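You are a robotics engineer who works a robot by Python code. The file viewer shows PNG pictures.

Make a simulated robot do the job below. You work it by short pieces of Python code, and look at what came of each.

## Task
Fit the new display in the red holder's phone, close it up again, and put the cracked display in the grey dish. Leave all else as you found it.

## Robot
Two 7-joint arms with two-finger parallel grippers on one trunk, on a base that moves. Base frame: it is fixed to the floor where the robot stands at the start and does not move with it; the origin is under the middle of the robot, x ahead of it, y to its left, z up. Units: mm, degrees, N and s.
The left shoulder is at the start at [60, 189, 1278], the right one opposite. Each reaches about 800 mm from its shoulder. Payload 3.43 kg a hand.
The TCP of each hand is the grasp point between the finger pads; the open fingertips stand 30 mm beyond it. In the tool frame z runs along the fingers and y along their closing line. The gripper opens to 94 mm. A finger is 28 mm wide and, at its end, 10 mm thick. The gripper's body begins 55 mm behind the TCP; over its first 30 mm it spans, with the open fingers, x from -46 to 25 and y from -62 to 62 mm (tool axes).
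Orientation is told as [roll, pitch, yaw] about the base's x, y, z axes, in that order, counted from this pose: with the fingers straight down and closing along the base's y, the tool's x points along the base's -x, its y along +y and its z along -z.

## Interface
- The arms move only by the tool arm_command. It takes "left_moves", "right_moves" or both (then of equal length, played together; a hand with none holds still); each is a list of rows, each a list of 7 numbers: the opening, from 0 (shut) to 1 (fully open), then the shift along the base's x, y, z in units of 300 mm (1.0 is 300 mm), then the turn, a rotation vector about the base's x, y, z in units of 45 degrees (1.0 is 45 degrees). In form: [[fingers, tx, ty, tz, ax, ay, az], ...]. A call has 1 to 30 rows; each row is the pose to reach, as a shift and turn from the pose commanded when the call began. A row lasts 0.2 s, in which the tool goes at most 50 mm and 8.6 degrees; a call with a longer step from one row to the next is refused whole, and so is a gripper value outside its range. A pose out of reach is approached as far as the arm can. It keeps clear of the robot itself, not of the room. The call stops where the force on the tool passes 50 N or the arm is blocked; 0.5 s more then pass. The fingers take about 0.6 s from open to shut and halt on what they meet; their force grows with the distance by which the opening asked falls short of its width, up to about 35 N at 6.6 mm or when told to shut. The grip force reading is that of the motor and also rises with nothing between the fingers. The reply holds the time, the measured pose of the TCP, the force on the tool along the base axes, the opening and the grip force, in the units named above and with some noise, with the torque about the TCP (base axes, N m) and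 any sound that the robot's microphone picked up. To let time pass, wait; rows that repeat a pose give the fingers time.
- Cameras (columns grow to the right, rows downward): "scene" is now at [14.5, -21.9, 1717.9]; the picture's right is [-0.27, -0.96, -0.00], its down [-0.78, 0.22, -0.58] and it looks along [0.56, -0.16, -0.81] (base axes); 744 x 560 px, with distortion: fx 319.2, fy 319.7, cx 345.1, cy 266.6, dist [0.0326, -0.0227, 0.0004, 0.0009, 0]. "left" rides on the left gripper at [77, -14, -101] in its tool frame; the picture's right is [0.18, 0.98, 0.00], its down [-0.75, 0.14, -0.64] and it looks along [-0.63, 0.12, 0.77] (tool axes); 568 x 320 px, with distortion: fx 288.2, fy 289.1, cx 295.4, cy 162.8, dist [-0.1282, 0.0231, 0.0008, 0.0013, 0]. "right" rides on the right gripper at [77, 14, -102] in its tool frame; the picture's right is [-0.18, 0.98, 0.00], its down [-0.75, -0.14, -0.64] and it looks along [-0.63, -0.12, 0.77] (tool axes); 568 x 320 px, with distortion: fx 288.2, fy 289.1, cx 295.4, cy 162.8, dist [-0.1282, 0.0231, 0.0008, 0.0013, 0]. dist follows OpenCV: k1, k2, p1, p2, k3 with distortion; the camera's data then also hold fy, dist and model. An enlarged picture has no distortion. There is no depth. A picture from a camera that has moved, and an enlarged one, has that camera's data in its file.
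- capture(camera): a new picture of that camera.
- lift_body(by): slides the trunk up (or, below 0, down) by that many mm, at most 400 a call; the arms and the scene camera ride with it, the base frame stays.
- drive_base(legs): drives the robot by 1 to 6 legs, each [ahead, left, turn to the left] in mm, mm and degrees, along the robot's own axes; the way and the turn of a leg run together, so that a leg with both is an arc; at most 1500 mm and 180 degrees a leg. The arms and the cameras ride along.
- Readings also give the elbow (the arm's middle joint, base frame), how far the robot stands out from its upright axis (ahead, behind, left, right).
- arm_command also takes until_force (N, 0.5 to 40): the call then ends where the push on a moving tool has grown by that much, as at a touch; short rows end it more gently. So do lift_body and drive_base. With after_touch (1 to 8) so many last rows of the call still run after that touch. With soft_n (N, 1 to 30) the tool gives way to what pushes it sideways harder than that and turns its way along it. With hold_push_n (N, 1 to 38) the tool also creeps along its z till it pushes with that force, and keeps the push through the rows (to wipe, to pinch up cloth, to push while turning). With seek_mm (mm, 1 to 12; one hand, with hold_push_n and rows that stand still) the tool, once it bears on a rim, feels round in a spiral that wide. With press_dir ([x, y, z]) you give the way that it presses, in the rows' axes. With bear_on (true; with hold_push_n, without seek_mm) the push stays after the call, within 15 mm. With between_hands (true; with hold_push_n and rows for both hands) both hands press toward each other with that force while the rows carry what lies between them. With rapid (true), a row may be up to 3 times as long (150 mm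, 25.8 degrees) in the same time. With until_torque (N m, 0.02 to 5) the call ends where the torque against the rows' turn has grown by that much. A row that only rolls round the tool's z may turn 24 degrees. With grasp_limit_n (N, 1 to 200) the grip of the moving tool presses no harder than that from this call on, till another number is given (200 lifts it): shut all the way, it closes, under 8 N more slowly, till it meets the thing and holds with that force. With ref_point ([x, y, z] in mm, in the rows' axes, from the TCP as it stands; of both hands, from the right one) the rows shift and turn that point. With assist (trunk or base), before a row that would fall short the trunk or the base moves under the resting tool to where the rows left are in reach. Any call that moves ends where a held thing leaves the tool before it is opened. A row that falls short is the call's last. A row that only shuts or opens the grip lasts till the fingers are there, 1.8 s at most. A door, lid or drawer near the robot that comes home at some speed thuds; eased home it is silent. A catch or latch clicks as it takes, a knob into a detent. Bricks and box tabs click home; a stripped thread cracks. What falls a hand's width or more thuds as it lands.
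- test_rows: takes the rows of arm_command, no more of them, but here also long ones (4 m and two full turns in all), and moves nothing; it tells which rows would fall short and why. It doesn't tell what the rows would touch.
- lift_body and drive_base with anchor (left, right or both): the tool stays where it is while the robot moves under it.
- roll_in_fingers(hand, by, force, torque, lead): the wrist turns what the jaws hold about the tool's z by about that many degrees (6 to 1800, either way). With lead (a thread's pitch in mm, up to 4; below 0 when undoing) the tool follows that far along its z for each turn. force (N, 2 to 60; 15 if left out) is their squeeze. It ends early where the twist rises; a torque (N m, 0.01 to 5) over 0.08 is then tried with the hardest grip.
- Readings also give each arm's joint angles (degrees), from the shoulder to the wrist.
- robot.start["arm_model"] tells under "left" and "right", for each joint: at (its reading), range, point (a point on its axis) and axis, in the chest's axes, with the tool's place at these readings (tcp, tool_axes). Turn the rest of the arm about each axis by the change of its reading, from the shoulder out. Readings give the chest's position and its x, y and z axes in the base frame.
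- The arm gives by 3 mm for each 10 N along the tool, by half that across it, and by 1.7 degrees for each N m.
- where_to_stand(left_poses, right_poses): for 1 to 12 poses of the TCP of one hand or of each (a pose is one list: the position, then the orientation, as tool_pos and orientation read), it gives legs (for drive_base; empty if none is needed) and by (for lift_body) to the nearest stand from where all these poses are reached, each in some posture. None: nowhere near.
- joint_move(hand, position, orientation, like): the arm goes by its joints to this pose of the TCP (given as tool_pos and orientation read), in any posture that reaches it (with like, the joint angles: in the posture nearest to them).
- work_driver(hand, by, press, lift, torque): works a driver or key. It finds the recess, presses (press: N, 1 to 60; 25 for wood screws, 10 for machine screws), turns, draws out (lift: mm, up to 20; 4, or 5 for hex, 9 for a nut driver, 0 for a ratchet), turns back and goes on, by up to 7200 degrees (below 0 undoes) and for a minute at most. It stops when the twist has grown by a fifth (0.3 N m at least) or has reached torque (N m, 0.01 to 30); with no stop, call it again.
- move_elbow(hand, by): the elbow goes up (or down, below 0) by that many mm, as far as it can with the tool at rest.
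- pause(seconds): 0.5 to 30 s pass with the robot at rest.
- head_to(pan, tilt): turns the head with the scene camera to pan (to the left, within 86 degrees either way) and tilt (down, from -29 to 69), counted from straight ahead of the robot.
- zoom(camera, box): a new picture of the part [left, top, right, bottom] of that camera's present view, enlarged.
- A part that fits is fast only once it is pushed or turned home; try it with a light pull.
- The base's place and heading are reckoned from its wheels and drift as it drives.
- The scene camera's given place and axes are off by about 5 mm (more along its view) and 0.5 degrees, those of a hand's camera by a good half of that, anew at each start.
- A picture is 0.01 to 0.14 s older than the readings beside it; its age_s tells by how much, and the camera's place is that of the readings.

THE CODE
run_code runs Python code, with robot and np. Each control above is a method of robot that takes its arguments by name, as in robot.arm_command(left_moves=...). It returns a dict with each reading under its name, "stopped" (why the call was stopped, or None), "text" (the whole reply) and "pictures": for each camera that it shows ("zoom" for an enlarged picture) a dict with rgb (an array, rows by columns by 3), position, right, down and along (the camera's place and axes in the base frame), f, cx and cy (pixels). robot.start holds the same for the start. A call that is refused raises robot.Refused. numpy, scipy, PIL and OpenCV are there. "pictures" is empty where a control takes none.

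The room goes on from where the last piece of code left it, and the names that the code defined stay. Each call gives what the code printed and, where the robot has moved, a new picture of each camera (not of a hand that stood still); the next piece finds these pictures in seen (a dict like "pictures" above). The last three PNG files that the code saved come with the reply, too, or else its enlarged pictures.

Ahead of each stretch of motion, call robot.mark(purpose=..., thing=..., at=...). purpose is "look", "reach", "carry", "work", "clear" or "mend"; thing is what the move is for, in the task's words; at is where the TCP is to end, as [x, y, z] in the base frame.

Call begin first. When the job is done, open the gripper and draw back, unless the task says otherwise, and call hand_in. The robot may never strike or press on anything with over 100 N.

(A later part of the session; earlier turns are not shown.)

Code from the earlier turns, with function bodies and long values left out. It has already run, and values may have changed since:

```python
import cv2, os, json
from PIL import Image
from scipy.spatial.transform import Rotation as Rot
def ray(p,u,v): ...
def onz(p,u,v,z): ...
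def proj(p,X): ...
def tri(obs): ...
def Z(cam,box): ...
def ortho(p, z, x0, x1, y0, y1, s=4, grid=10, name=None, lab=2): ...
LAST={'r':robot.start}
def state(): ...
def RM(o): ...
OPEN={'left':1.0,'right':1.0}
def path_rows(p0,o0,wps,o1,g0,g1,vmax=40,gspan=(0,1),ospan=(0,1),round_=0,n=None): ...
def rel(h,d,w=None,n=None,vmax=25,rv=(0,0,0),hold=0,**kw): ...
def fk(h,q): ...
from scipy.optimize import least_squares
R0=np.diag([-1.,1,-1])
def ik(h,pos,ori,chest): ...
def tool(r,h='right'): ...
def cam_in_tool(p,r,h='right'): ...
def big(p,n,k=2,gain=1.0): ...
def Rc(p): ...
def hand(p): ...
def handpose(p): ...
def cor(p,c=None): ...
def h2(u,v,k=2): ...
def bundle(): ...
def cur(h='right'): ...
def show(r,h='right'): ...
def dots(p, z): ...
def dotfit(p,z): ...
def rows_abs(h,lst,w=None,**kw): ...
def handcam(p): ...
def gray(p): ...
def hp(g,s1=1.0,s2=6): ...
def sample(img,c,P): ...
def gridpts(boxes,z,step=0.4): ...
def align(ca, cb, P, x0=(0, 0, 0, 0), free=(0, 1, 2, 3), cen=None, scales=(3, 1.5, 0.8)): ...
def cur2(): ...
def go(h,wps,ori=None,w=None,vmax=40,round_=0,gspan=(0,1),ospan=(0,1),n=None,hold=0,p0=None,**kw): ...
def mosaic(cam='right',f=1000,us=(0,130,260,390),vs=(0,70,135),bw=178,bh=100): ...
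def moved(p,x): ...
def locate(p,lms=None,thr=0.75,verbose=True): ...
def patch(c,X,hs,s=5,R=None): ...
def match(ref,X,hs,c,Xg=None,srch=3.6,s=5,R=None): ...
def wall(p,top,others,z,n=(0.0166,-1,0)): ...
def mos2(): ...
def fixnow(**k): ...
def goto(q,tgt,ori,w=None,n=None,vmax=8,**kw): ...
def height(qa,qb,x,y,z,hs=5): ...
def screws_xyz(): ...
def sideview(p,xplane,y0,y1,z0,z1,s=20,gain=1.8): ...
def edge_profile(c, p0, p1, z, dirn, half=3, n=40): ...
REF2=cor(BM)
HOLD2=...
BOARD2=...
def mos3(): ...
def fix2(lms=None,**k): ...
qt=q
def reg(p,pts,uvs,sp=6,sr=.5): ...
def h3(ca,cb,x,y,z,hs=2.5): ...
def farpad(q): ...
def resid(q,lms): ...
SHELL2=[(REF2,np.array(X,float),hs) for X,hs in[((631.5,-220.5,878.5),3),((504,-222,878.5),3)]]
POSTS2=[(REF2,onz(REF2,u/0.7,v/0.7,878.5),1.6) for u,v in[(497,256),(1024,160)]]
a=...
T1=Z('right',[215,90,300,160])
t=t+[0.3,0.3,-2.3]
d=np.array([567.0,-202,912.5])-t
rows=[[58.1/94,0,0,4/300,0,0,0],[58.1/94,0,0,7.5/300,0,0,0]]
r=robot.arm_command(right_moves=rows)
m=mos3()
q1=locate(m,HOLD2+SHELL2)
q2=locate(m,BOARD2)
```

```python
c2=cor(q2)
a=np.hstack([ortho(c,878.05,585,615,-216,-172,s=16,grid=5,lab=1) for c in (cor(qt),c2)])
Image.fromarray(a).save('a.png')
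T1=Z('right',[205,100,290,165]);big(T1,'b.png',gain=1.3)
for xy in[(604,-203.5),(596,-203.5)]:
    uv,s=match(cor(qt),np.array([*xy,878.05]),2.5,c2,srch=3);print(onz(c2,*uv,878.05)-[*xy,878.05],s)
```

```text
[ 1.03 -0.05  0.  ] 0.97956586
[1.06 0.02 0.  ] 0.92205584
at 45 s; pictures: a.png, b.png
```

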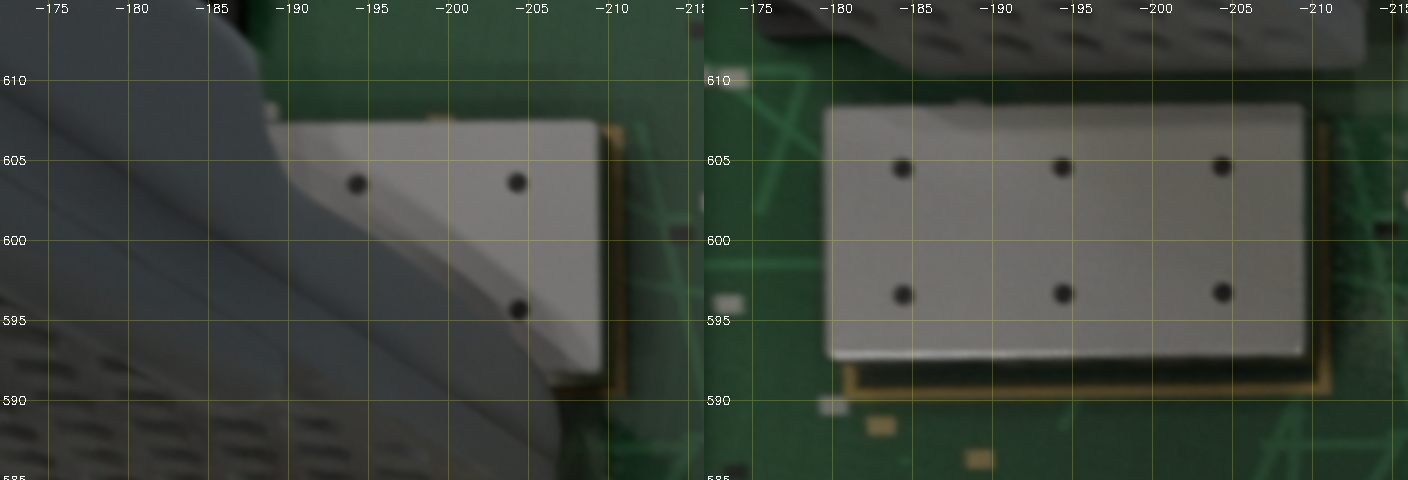

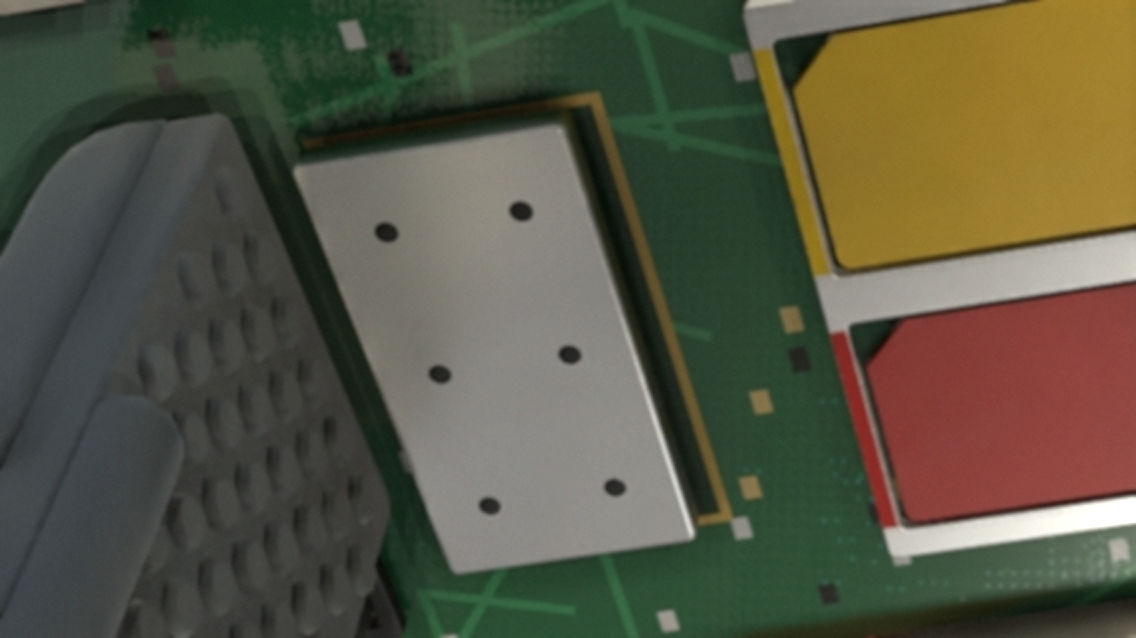

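```python
robot.mark(purpose='mend',thing="phone's circuit board",at=[553.3,-194.6,907.8])
t,o=handpose(q1);d=np.array([552.5,-194.6,911.5])-t;rv=(RM([0,0,91.0])*RM(o).inv()).as_rotvec(degrees=True)
rows=[]
for u in(0.15,0.5,0.85,1,1): rows.append([float(85-28.3*u)/94,float(d[0]*u/300),float(d[1]*u**3/300),float((d[2]*u+2*np.sin(np.pi*u))/300)]+[float(x*u/45) for x in rv])
r=robot.arm_command(right_moves=rows);LAST['r']=r;OPEN['right']=rows[-1][0];show(r)
m=mos3();q1=locate(m,HOLD2+SHELL2);q2=locate(m,BOARD2);farpad(q2)
T1=Z('right',[215,90,300,160]);big(T1,'a.png',gain=1.3)
```

```text
t 46.6 stop None pos [552.8, -195.7, 911.9] ori [-0.2, -0.2, 91.0] F [-1.0, 0.4, -0.3] T [-0.01, 0.01, 0.0] w 65.8 gf 0.1
fix [ 552.95 -195.11  911.99] [-0.14 -0.16 91.03] corr [ 1.21 -0.77  0.02 -0.01 -0.02 -0.05] marks [0, 1, 2, 3, 4, 5, 6, 7, 8, 11, 12] rms mm 0.07
fix [ 552.61 -195.41  912.01] [-0.13 -0.16 91.06] corr [ 0.86 -1.07  0.05 -0.01 -0.   -0.03] marks [0, 1, 2, 3, 4, 5, 6, 7, 9, 10, 11] rms mm 0.03
far pad 585.88 near pad 520.08 tip z far/near 880.08 879.94
at 47 s; pictures: scene, right, a.png
```

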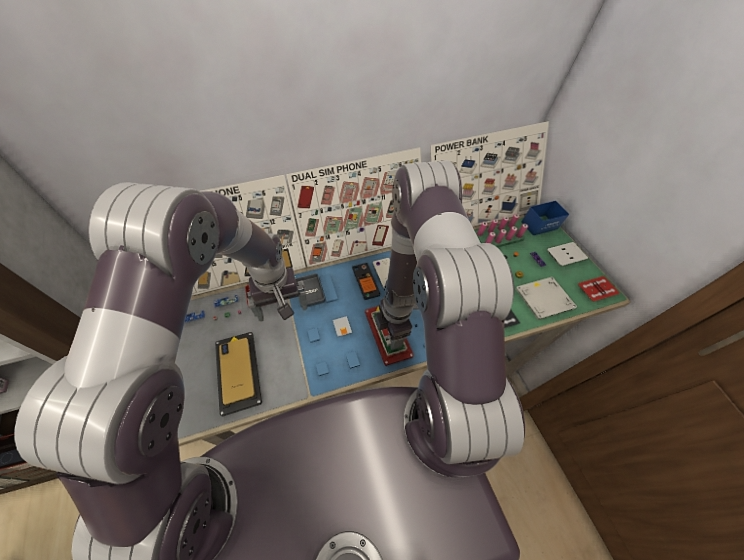

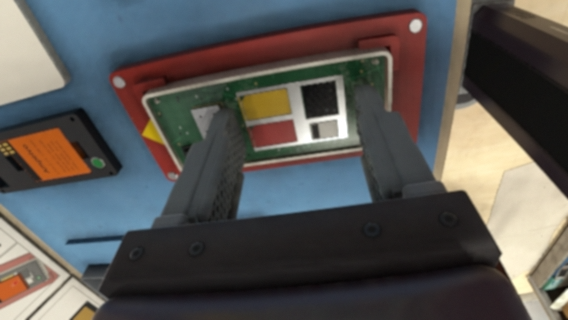

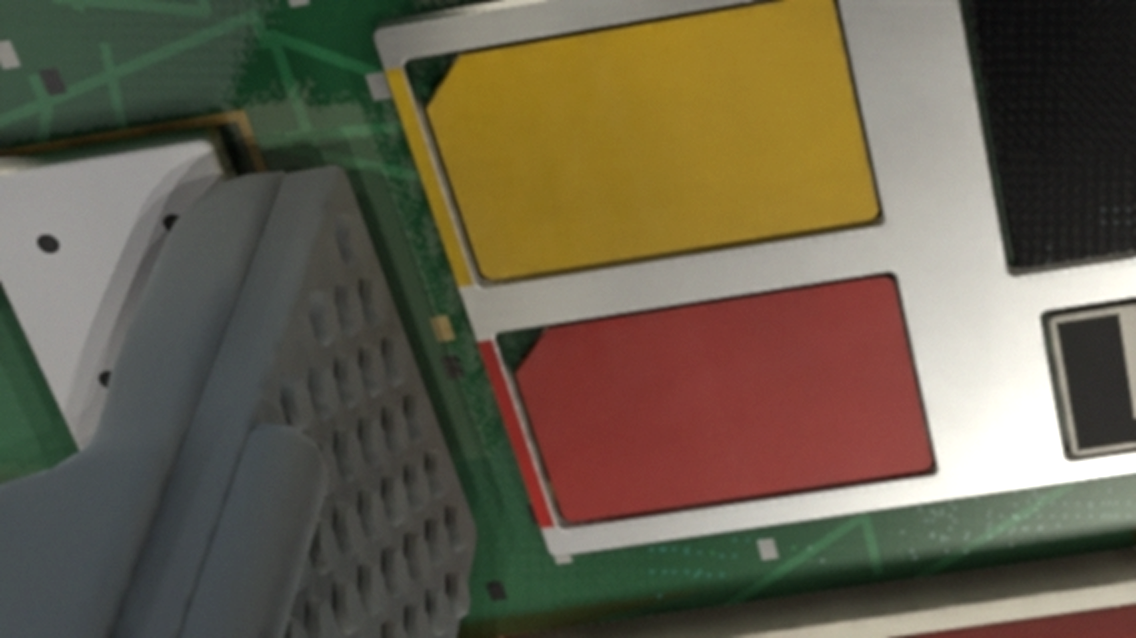

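```python
r=rows_abs('right',[[0,0.3,-0.5],[0,0.4,-1.0],[0,0.4,-1.0]])
m=mos3();q1=locate(m,HOLD2+SHELL2);q2=locate(m,BOARD2);farpad(q2)
T1=Z('right',[215,90,300,160]);big(T1,'a.png',gain=1.3)
```

```text
t 47.5 stop None pos [553.0, -193.4, 913.2] ori [0.0, -0.3, 91.0] F [0.6, 0.1, -0.1] T [0.0, 0.01, 0.01] w 56.7 gf 0.1
  cam-pose [ 551.69 -194.29  912.73] [ 0.01 -0.32 91.03]
fix [ 553.28 -194.97  911.24] [ 0.03 -0.3  90.99] corr [ 1.59 -0.68 -1.49 -0.02  0.03 -0.04] marks [0, 1, 2, 3, 4, 5, 6, 7, 11, 12] rms mm 0.03
fix [ 552.89 -195.22  911.19] [ 0.01 -0.3  91.01] corr [ 1.2  -0.92 -1.54 -0.02  0.01 -0.02] marks [0, 1, 2, 3, 4, 5, 6, 7, 8, 9, 10, 11] rms mm 0.03
far pad 581.53 near pad 524.83 tip z far/near 879.19 879.2
at 48 s; pictures: scene, right, a.png
```

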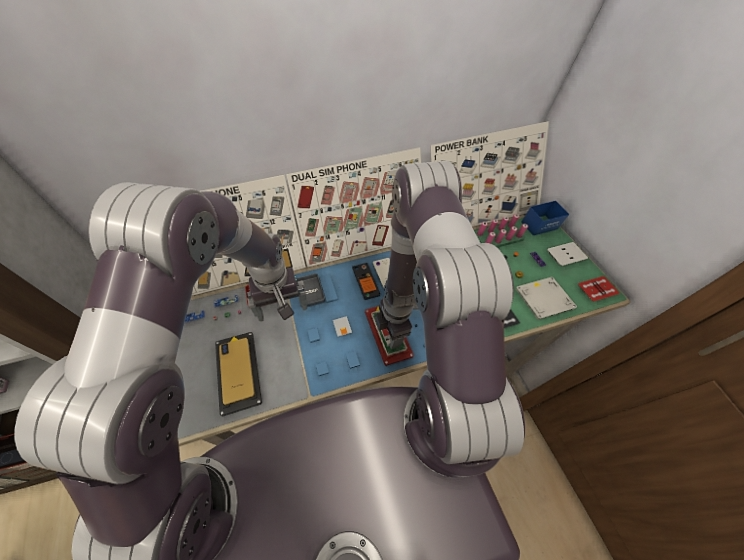

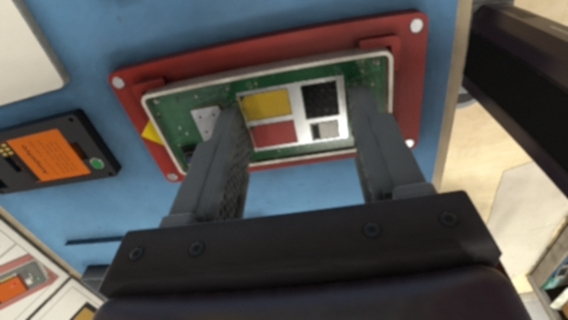

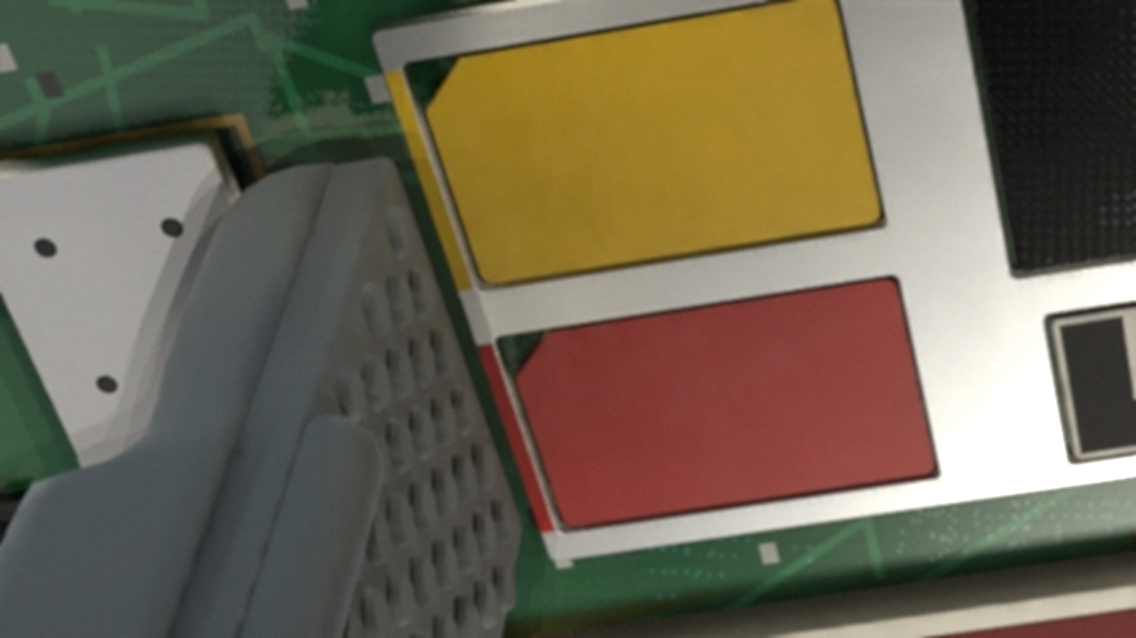

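```python
r=rows_abs('right',[[0.1,0,-0.9,-0.15,0,0],[0.3,0,-1.6,-0.3,0,0],[0.7,0,-1.7,-0.3,0,0]]+[[0.7,0,-1.7-0.8*k,-0.3,0,0] for k in range(1,6)],until_force=2.5)
m=mos3();q1=locate(m,HOLD2+SHELL2);q2=locate(m,BOARD2);farpad(q2)
T1=Z('right',[215,90,300,160]);big(T1,'a.png',gain=1.3)
T2=Z('right',[315,70,400,140]);big(T2,'b.png',gain=1.3)
```

```text
t 49.2 stop stopped in row 6 (right hand): the force on the tool changed by as much as was asked; the commanded pose now lies on the row's line, as far along as the tool got pos [551.5, -194.6, 910.6] ori [-0.3, 0.3, 91.0] F [-0.1, 0.7, 1.8] T [0.04, -0.06, 0.0] w 56.7 gf 0.0
   > stopped in row 6 (right hand): the force on the tool changed by as much as was asked; the commanded pose now lies on the row's line, as far along as the tool got
  cam-pose [ 552.03 -194.57  908.33] [-0.28  0.18 91.01]
fix [ 553.25 -194.53  909.02] [-0.27  0.2  91.02] corr [ 1.22  0.04  0.69 -0.02  0.    0.01] marks [0, 1, 2, 3, 4, 5, 6, 7, 11, 12] rms mm 0.03
fix [ 552.84 -194.7   908.98] [-0.3   0.19 91.04] corr [ 0.81 -0.12  0.65 -0.01 -0.02  0.03] marks [0, 1, 2, 3, 4, 5, 6, 7, 8, 9, 10, 11] rms mm 0.03
far pad 581.66 near pad 524.96 tip z far/near 877.16 876.81
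at 49 s; pictures: scene, a.png, b.png
```

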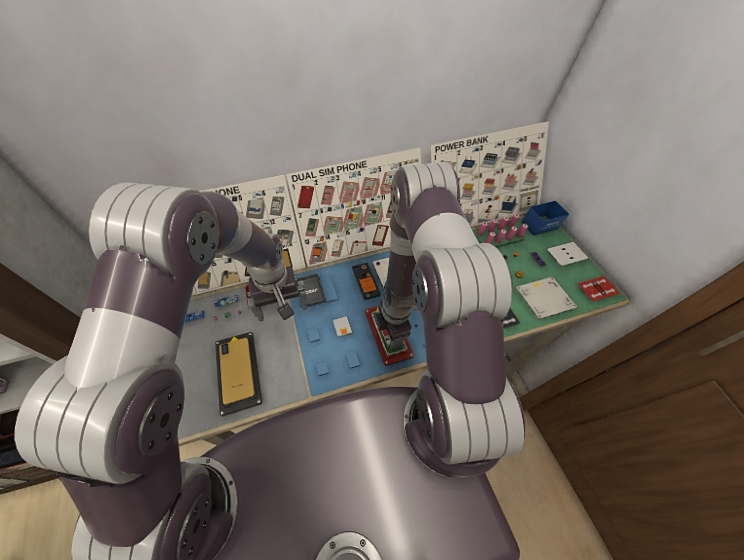

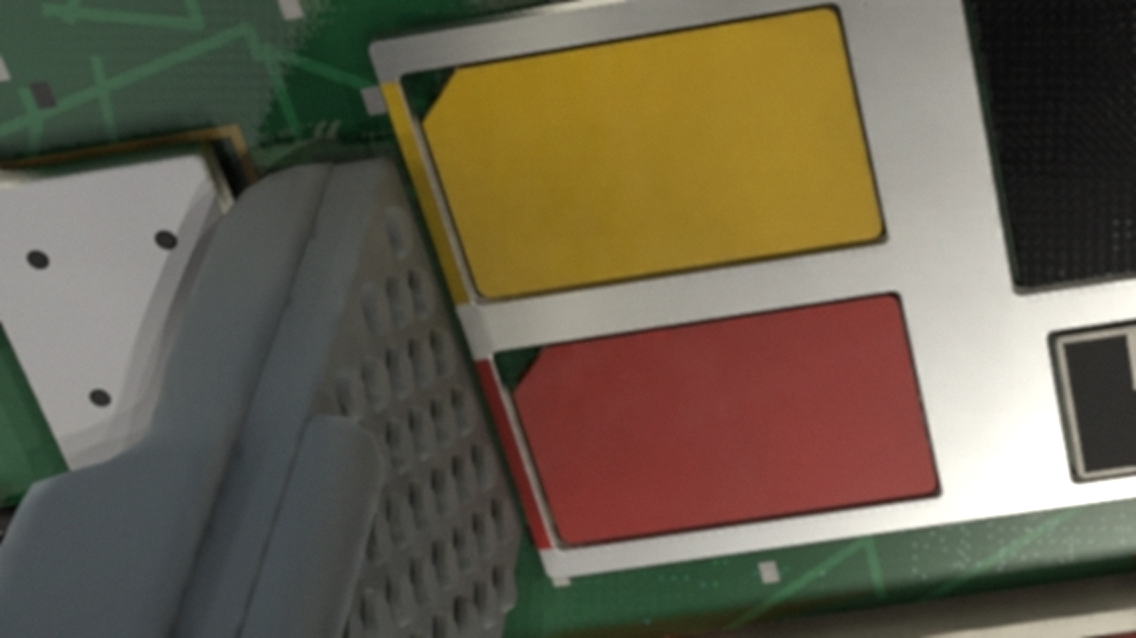

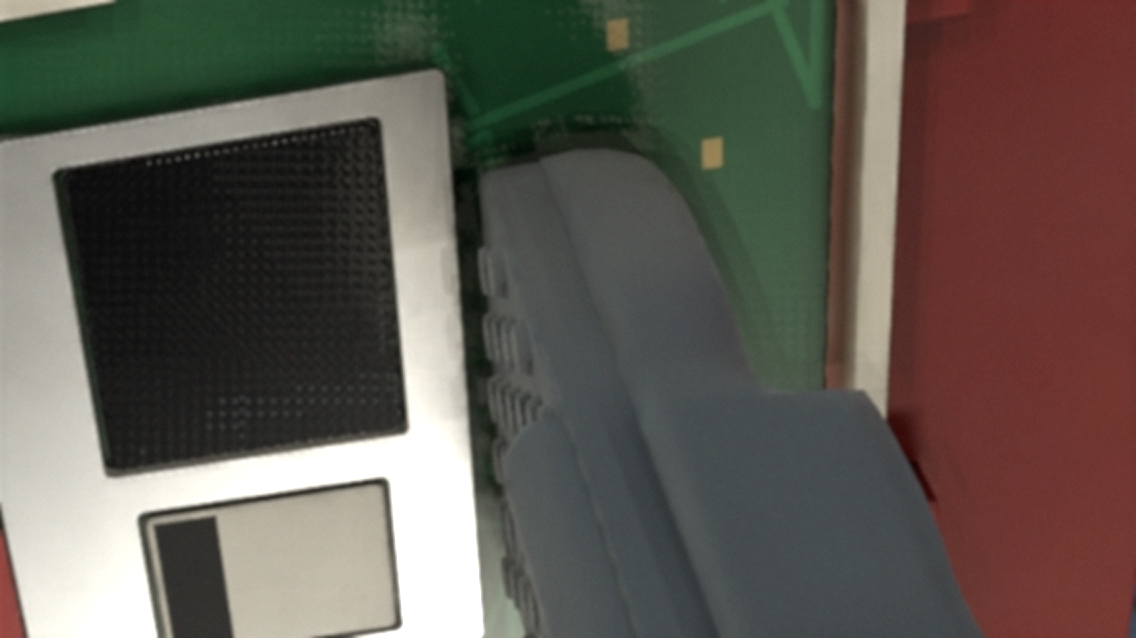

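```python
r=rows_abs('right',[[0,0,0.3,0.15,0.2,0]],w=60,hold=None) if False else rows_abs('right',[[0,0,0.3,0.15,0.2,0],[0,0,0.3,0.15,0.2,0]],w=60)
r=rows_abs('right',[[0,0,-0.7*k] for k in range(1,7)],until_force=2.5)
m=mos3();q1=locate(m,HOLD2+SHELL2);q2=locate(m,BOARD2);farpad(q2)
T1=Z('right',[215,90,300,160]);big(T1,'a.png',gain=1.3)
```

```text
t 49.7 stop None pos [551.9, -194.6, 910.7] ori [0.2, 0.0, 91.1] F [0.3, 0.2, -0.3] T [-0.01, 0.0, 0.02] w 59.6 gf 0.0
  cam-pose [ 551.96 -194.49  908.88] [ 0.14 -0.09 91.1 ]
t 51.0 stop stopped in row 4 (right hand): the force on the tool changed by as much as was asked; the commanded pose now lies on the row's line, as far along as the tool got pos [551.7, -194.2, 909.7] ori [0.2, 0.0, 91.2] F [0.2, -0.3, -0.4] T [0.02, 0.04, -0.01] w 59.6 gf 0.0
   > stopped in row 4 (right hand): the force on the tool changed by as much as was asked; the commanded pose now lies on the row's line, as far along as the tool got
  cam-pose [ 551.96 -194.29  908.23] [ 0.16  0.02 91.08]
fix [ 553.49 -194.99  908.29] [ 0.23  0.05 91.02] corr [ 1.52 -0.7   0.05 -0.03  0.06 -0.05] marks [0, 1, 2, 3, 4, 5, 6, 7, 11, 12] rms mm 0.03
fix [ 553.07 -195.31  908.18] [ 0.17  0.04 91.05] corr [ 1.11 -1.01 -0.05 -0.02  0.01 -0.03] marks [0, 1, 2, 3, 4, 5, 6, 7, 9, 10, 11] rms mm 0.03
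far pad 583.08 near pad 523.48 tip z far/near 876.08 876.28
at 51 s; pictures: scene, right, a.png
```

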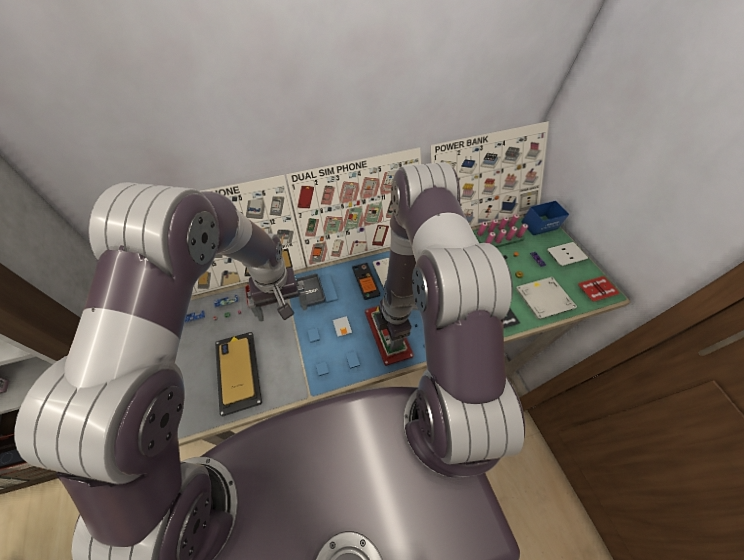

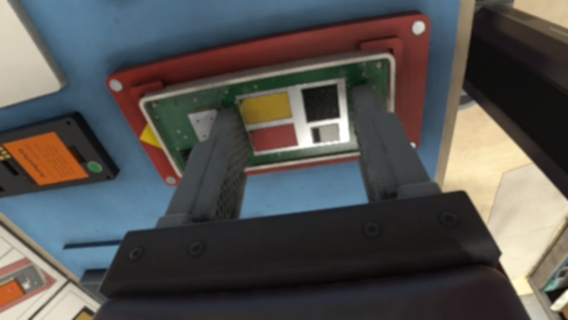

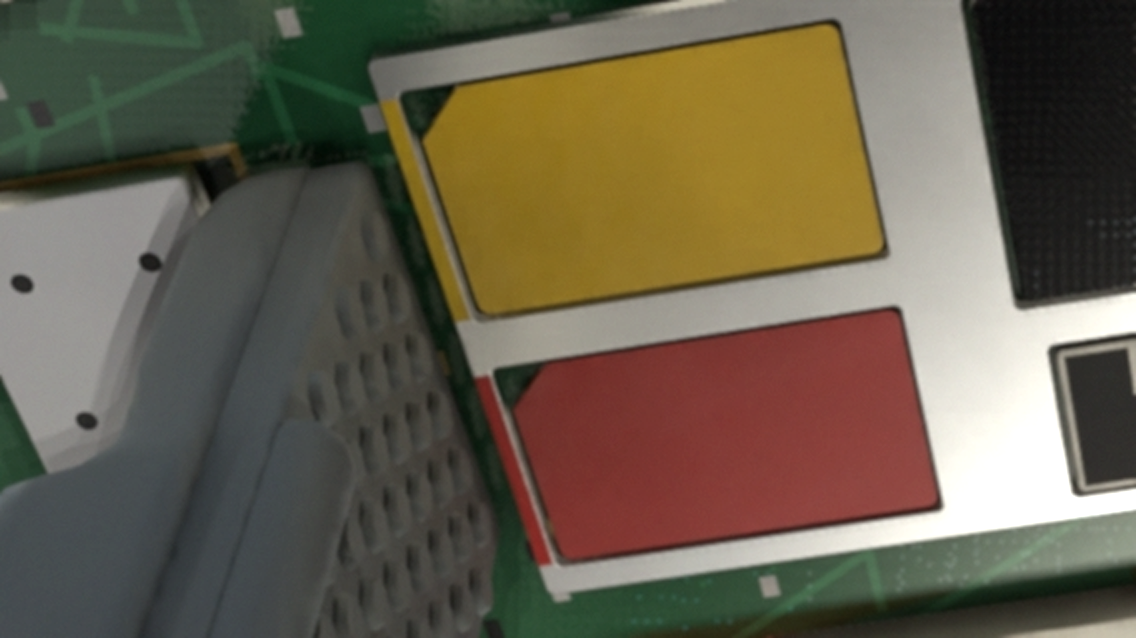

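```python
robot.mark(purpose='work',thing="phone's circuit board",at=[553.5,-195,925])
r=rows_abs('right',[[0,0,-0.6]],w=0,grasp_limit_n=6.5)
r=rows_abs('right',[[0,0,0],[0,0,0]]) if r['right_gripper_force']<3 else r
m=mos3();qb1=locate(m,HOLD2+SHELL2);qb2=locate(m,BOARD2);farpad(qb2)
T1=Z('right',[215,90,300,160]);big(T1,'a.png',gain=1.3)
```

```text
t 51.9 stop None pos [552.9, -195.2, 909.3] ori [0.1, 0.0, 91.1] F [-0.1, 1.1, 3.1] T [0.05, -0.07, -0.02] w 55.1 gf 7.6
  cam-pose [ 552.34 -193.91  909.12] [ 0.12 -0.04 90.99]
fix [ 553.98 -194.42  908.19] [ 0.15 -0.01 90.95] corr [ 1.64 -0.51 -0.93 -0.03  0.03 -0.04] marks [0, 1, 2, 3, 4, 5, 6, 7, 11, 12] rms mm 0.03
fix [ 553.68 -194.7   908.14] [ 0.14 -0.02 90.89] corr [ 1.34 -0.79 -0.98 -0.02  0.02 -0.1 ] marks [0, 1, 2, 3, 4, 5, 6, 7, 8, 9, 10, 11] rms mm 0.05
far pad 581.45 near pad 526.35 tip z far/near 876.06 876.22
at 52 s; pictures: scene, right, a.png
```

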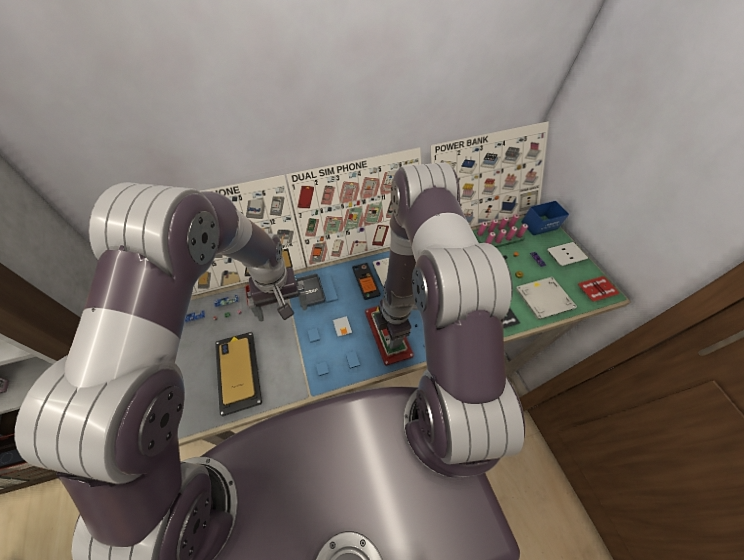

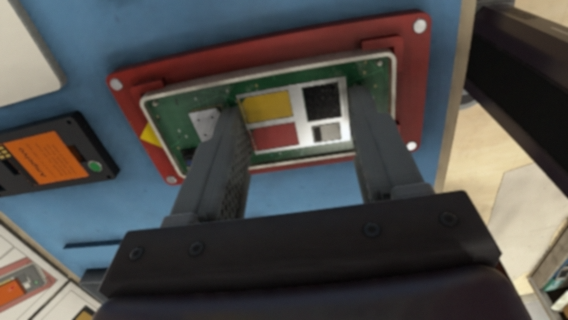

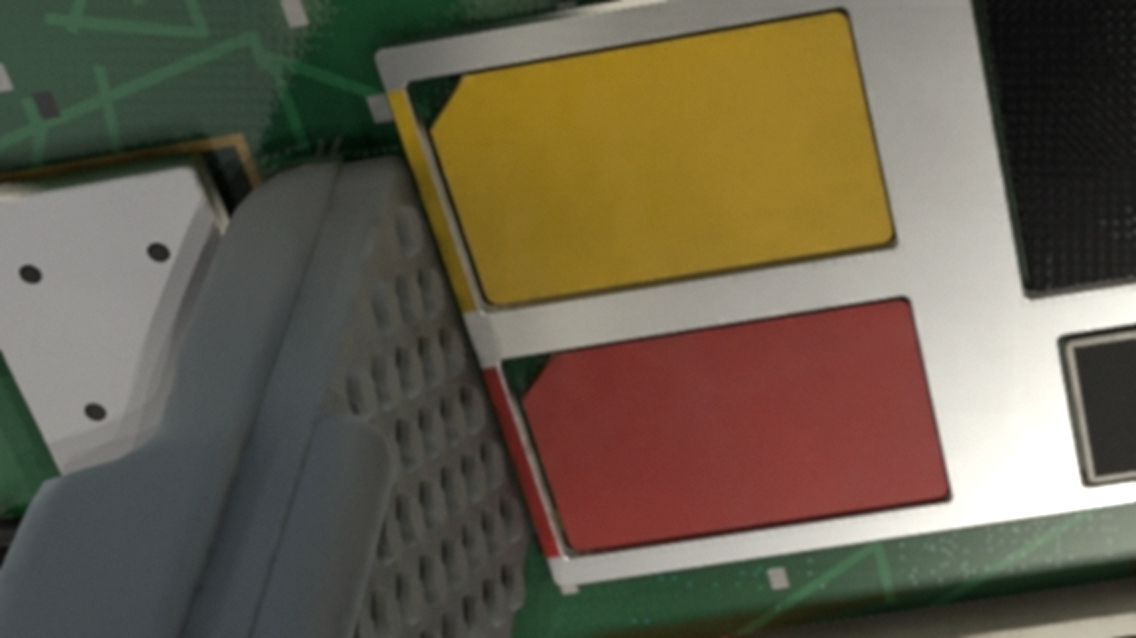

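```python
r=rows_abs('right',[[0,0,z] for z in(1,2,3,4.5,6,8,10)],until_force=7)
m=mos3();q1=locate(m,HOLD2)
Image.fromarray(cv2.resize(m['rgb'][:720,200:2000],None,fx=.8,fy=.8,interpolation=cv2.INTER_AREA)).save('a.png')
def inhand(qa,qb,lms_local):
    # how the held part moved in the hand between views qa and qb; lms_local = [(X in hand frame of qa, half size)]
    ca,cb=handcam(qa),handcam(qb);ob=[]
    for X,hs in lms_local:
        uv,s=match(ca,X,hs,cb)
        if s>.7: ob.append((X,uv))
    XX=np.array([o[0] for o in ob]);UV=np.array([o[1] for o in ob]);cen=np.array([0,0,XX[:,2].mean()])
    f=lambda x:np.r_[((proj(cb,Rot.from_rotvec(x[3:],degrees=True).apply(XX-cen)+cen+x[:3])-UV)/cb['f']*160/.05).ravel(),x[3:5]/1.0]
    s=least_squares(f,np.zeros(6)+1e-3,loss='soft_l1');print('in hand: shift',s.x[:3],'turn',s.x[3:],'n',len(ob),'rms %.2f'%(0.05*np.sqrt(np.mean(s.fun[:-2]**2))));return s.x
def tolocal(q,lms):
    t,Rh=hand(q);return [(R0@Rh.T@(X-t),hs) for ref,X,hs in lms]
BL=tolocal(qb2,BOARD2);inhand(qb2,m,BL)
```

```text
t 53.8 stop stopped in row 7 (right hand): the held thing left the tool; the commanded pose is now the measured one pos [551.8, -193.1, 916.6] ori [0.3, -0.1, 91.0] F [0.1, 1.0, -0.8] T [0.0, -0.04, -0.02] w 44.6 gf 0.1
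   > stopped in row 7 (right hand): the held thing left the tool; the commanded pose is now the measured one
  cam-pose [ 552.36 -193.35  916.83] [ 0.41 -0.24 91.03]
fix [ 552.89 -194.66  914.98] [-0.17 -0.09 90.97] corr [ 0.53 -0.58 -0.63 -0.01 -0.33 -0.03] marks [0, 1, 2, 3, 4, 5, 6, 7, 8] rms mm 0.27
in hand: shift [ 0.09 -0.65 -7.51] turn [-0.05  1.09 -0.37] n 7 rms 0.06
at 54 s; pictures: scene, right, a.png
```

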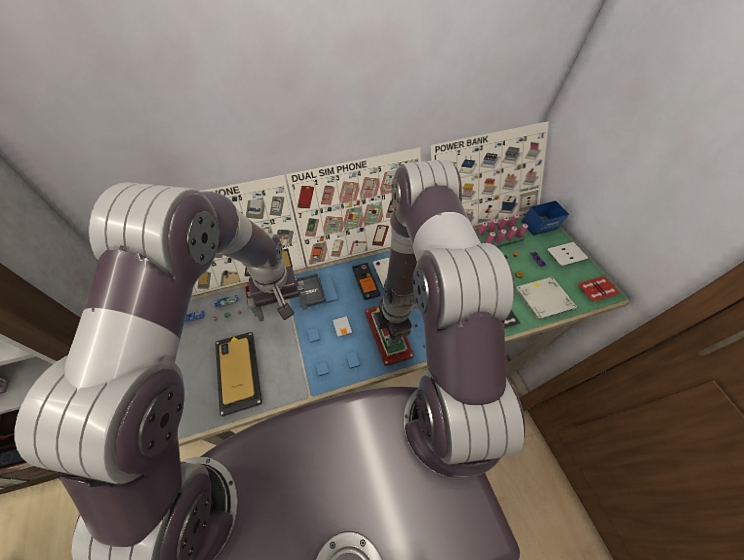

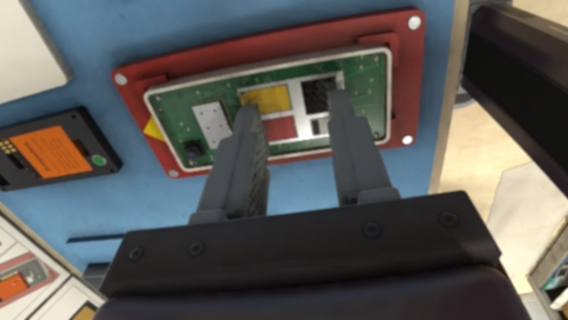

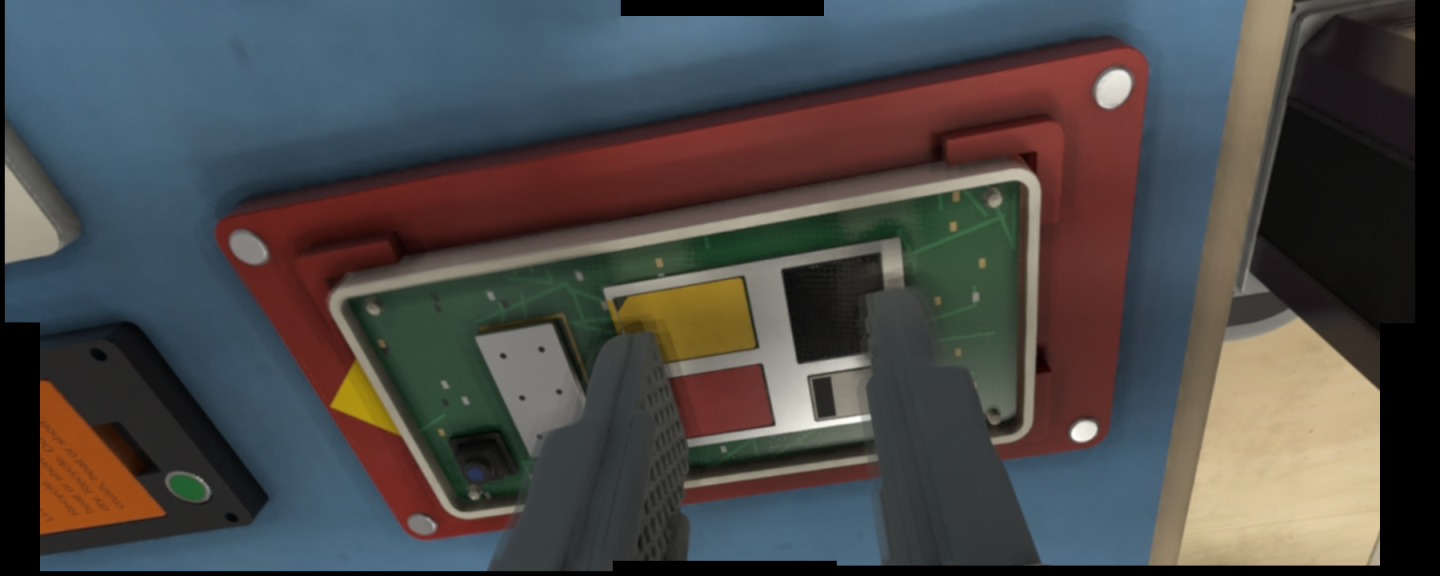

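```python
m=mos3();q1=locate(m,HOLD2+SHELL2);q2=locate(m,BOARD2)
Image.fromarray(cv2.resize(m['rgb'][:720,200:2000],None,fx=.8,fy=.8,interpolation=cv2.INTER_AREA)).save('a.png')
T1=Z('right',[140,80,230,180]);big(T1,'b.png',gain=1.3)
T2=Z('right',[350,40,430,150]);big(T2,'c.png',gain=1.3)
```

```text
fix [ 552.9  -194.68  915.28] [ 0.19 -0.33 90.95] corr [ 1.98 -1.49 -0.29 -0.05  0.03 -0.15] marks [0, 1, 2, 3, 4, 5, 6, 7, 8, 11, 12] rms mm 0.02
fix [ 552.53 -194.65  915.33] [ 0.16 -0.36 90.96] corr [ 1.61 -1.46 -0.24 -0.01  0.   -0.14] marks [0, 1, 2, 5, 7, 8, 9, 10, 11] rms mm 0.05
at 56 s; pictures: a.png, b.png, c.png
```

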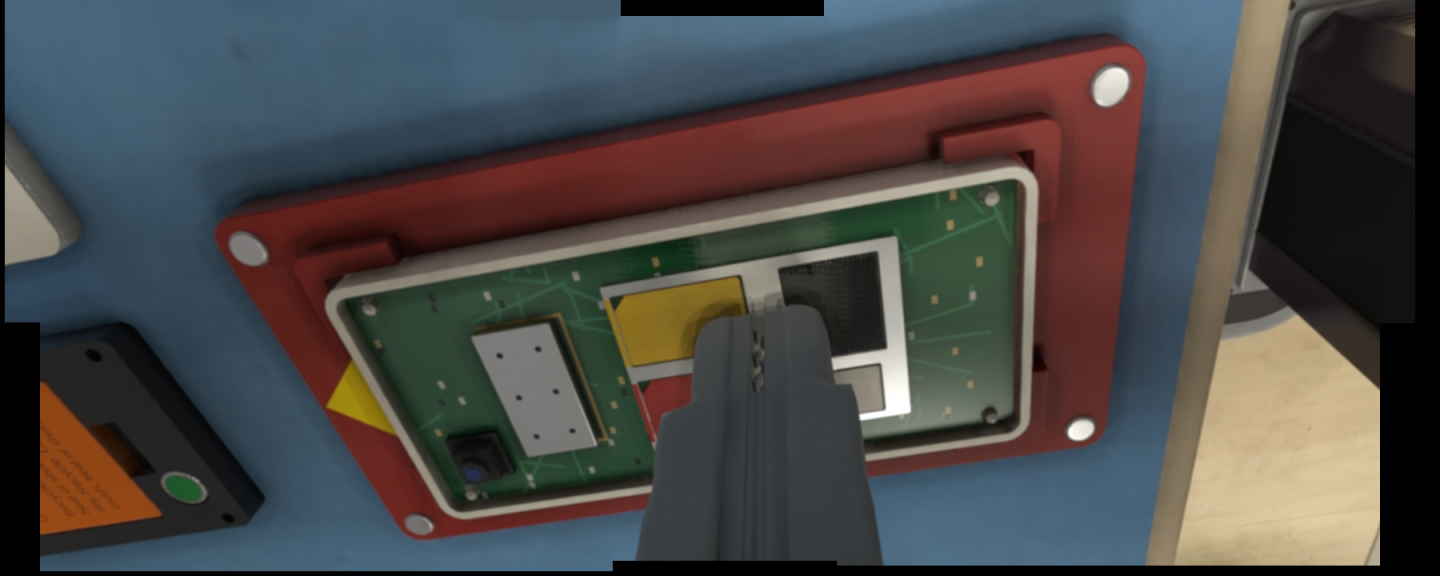

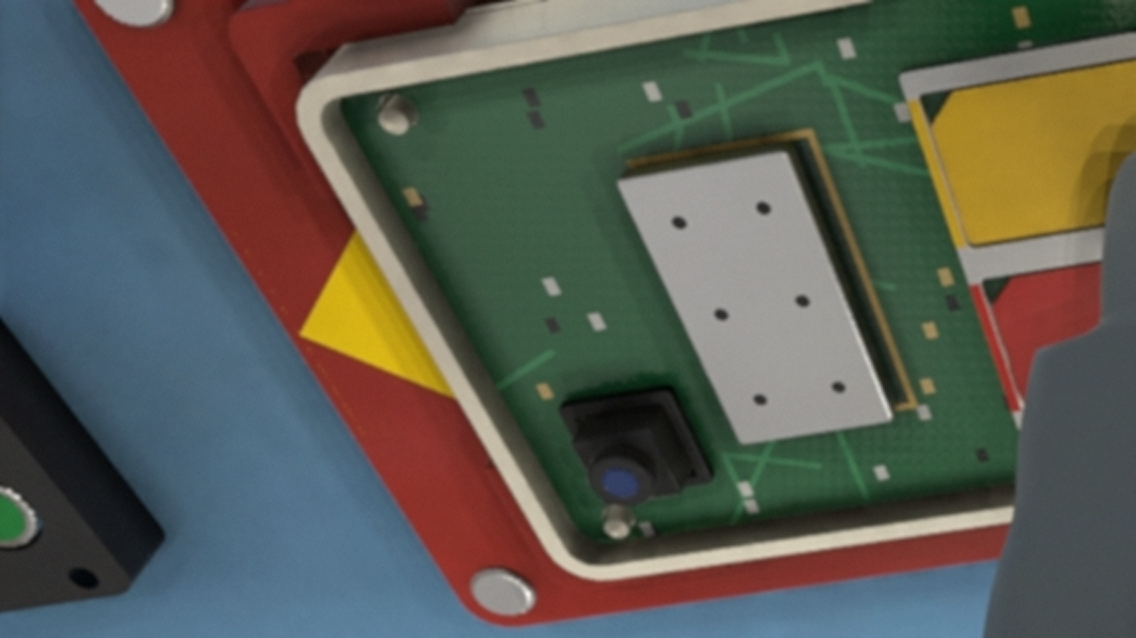

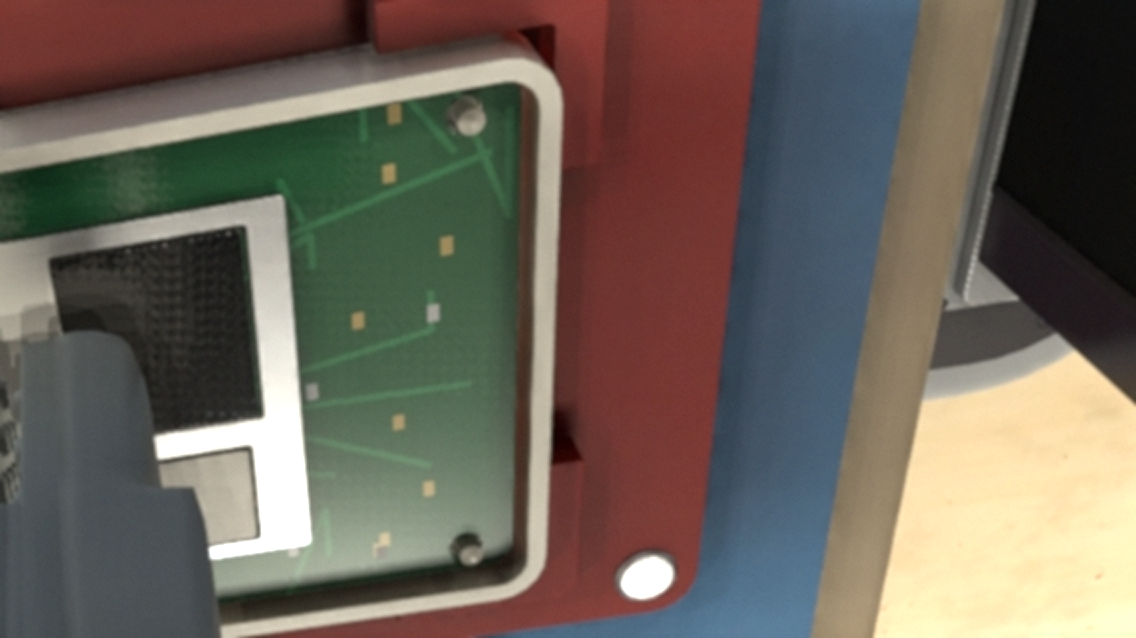

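```python
def canpos(q2):
    c2=cor(q2);o=[]
    for xy in[(604,-203.5),(596,-203.5)]:
        uv,s=match(cor(qt),np.array([*xy,878.05]),2.2,c2,srch=4)
        if uv is not None: o.append(((onz(c2,*uv,878.05)-[*xy,878.05])[:2],round(float(s),2)))
    print('can offset',o)
canpos(q2)
robot.mark(purpose='mend',thing="phone's circuit board",at=[553.9,-194.7,908])
t,o=handpose(q1);d=np.array([553.95,-194.6,911])-t;rv=(RM([0,0,91.0])*RM(o).inv()).as_rotvec(degrees=True)
r=rows_abs('right',[np.r_[d*u,rv*u] for u in(.1,.3,.6,.9,1,1)],w=57.8,grasp_limit_n=200)
m=mos3();q1=locate(m,HOLD2+SHELL2);q2=locate(m,BOARD2);farpad(q2)
T1=Z('right',[215,90,300,160]);big(T1,'a.png',gain=1.3)
```

```text
can offset [(array([1.26, 0.3 ]), 0.98), (array([1.3 , 0.27]), 0.92)]
t 58.1 stop None pos [554.2, -193.9, 912.1] ori [0.1, 0.2, 91.0] F [-0.3, -0.2, 0.4] T [-0.01, 0.0, 0.0] w 58.2 gf 0.0
  cam-pose [ 553.23 -194.19  911.89] [-0.02  0.08 91.11]
fix [ 554.64 -194.32  910.91] [ 0.09  0.12 90.96] corr [ 1.41 -0.14 -0.99 -0.04  0.11 -0.15] marks [0, 1, 2, 3, 4, 5, 6, 7, 8, 11, 12] rms mm 0.03
fix [ 554.27 -194.23  910.85] [ 0.01  0.1  90.95] corr [ 1.04 -0.05 -1.04 -0.02  0.03 -0.16] marks [0, 1, 2, 3, 4, 5, 6, 7, 8, 9, 10, 11] rms mm 0.04
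far pad 583.66 near pad 525.46 tip z far/near 878.84 878.86
at 58 s; pictures: scene, right, a.png
```

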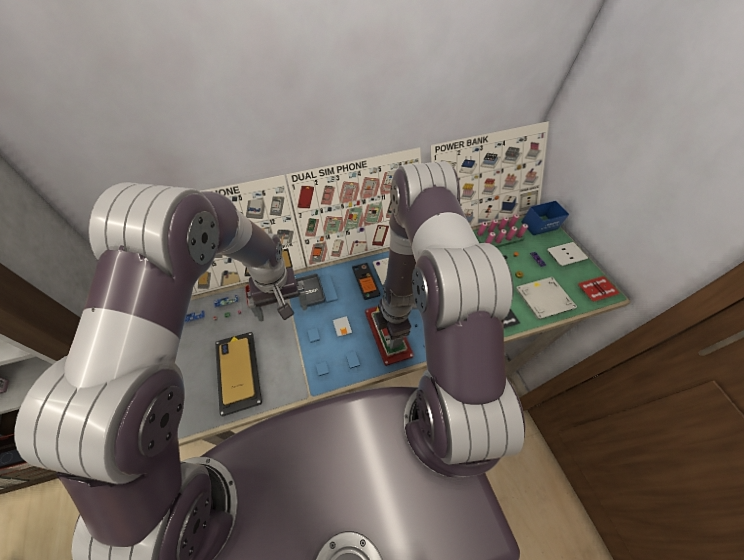

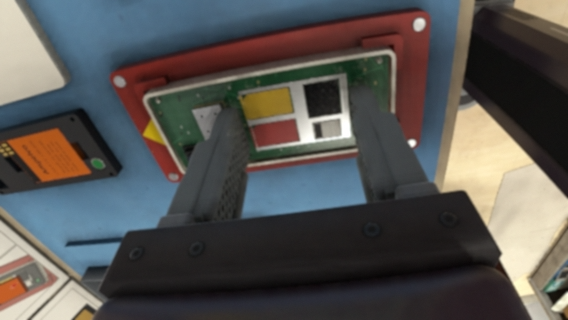

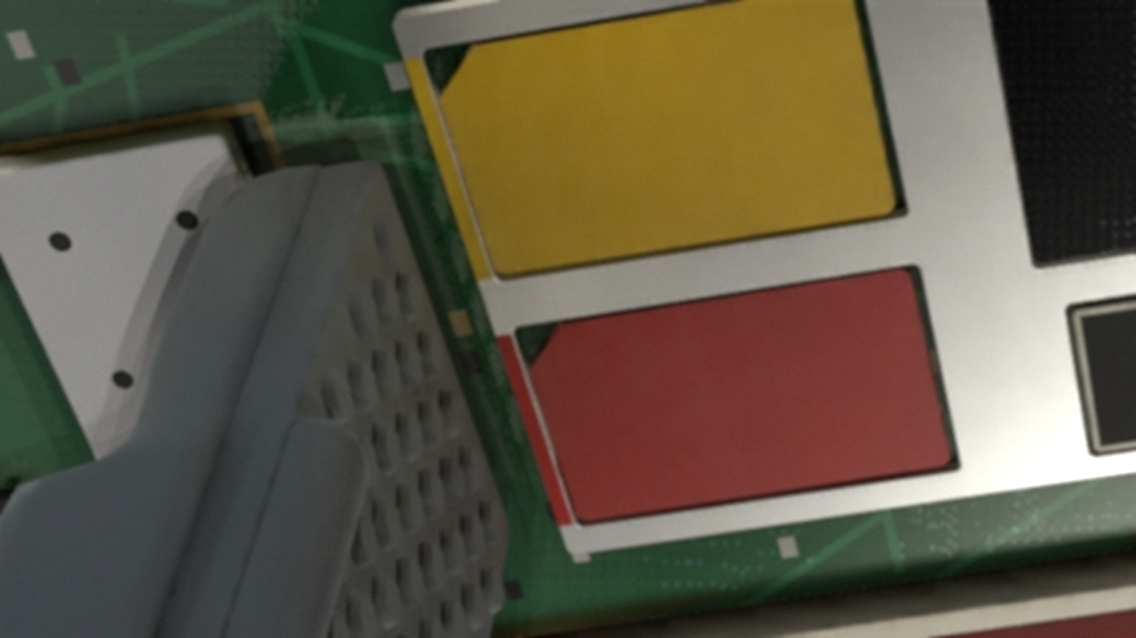

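```python
r=rows_abs('right',[[-1.4,-0.3,-0.2],[-1.4,-0.3,-0.6]]+[[-1.4,-0.3,-0.6-0.7*k] for k in range(1,8)],until_force=2.5)
m=mos3();q1=locate(m,HOLD2+SHELL2);q2=locate(m,BOARD2);farpad(q2)
T1=Z('right',[215,90,300,160]);big(T1,'a.png',gain=1.3)
```

```text
t 59.8 stop stopped in row 6 (right hand): the force on the tool changed by as much as was asked; the commanded pose now lies on the row's line, as far along as the tool got pos [551.5, -195.2, 910.7] ori [0.1, 0.2, 91.0] F [-0.8, -0.4, -0.5] T [0.0, -0.02, 0.04] w 58.2 gf 0.0
   > stopped in row 6 (right hand): the force on the tool changed by as much as was asked; the commanded pose now lies on the row's line, as far along as the tool got
  cam-pose [ 551.47 -193.95  909.88] [ 0.04  0.16 91.01]
fix [ 553.11 -195.04  909.23] [ 0.12  0.2  90.96] corr [ 1.64 -1.09 -0.65 -0.04  0.07 -0.05] marks [0, 1, 2, 3, 4, 5, 6, 7, 11, 12] rms mm 0.03
fix [ 552.63 -194.82  909.13] [ 0.05  0.17 90.93] corr [ 1.16 -0.87 -0.74 -0.01  0.01 -0.07] marks [0, 1, 2, 3, 4, 5, 6, 7, 8, 9, 10, 11] rms mm 0.06
far pad 582.0 near pad 523.8 tip z far/near 877.11 877.16
at 60 s; pictures: scene, a.png
```

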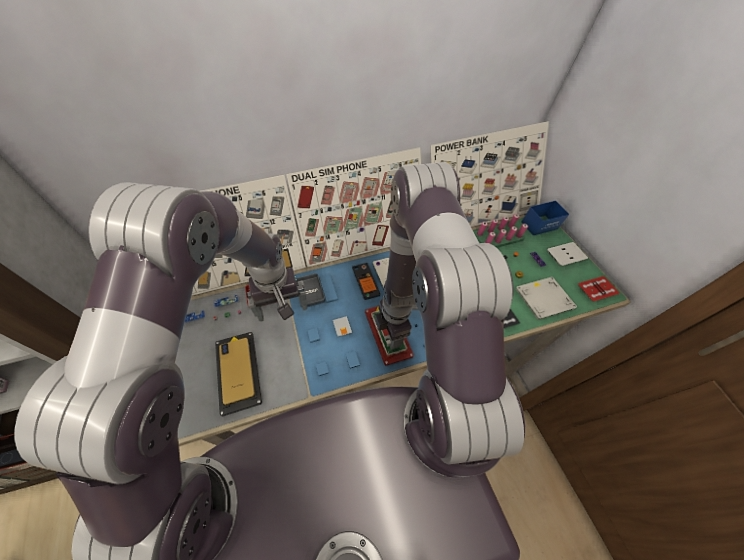

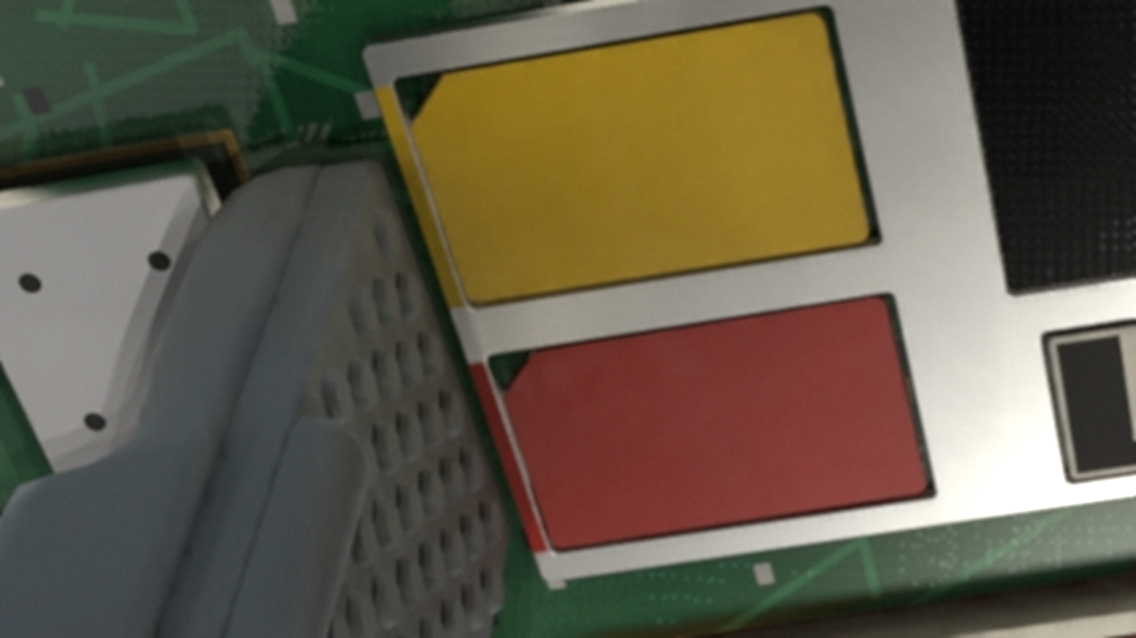

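```python
canpos(q2)
T1=Z('right',[190,90,275,175]);big(T1,'a.png',gain=1.3)
T1=Z('right',[215,100,255,135]);big(T1,'b.png',gain=1.6)
```

```text
can offset [(array([1.62, 1.13]), 0.99), (array([1.47, 1.09]), 0.97)]
at 60 s; pictures: a.png, b.png
```

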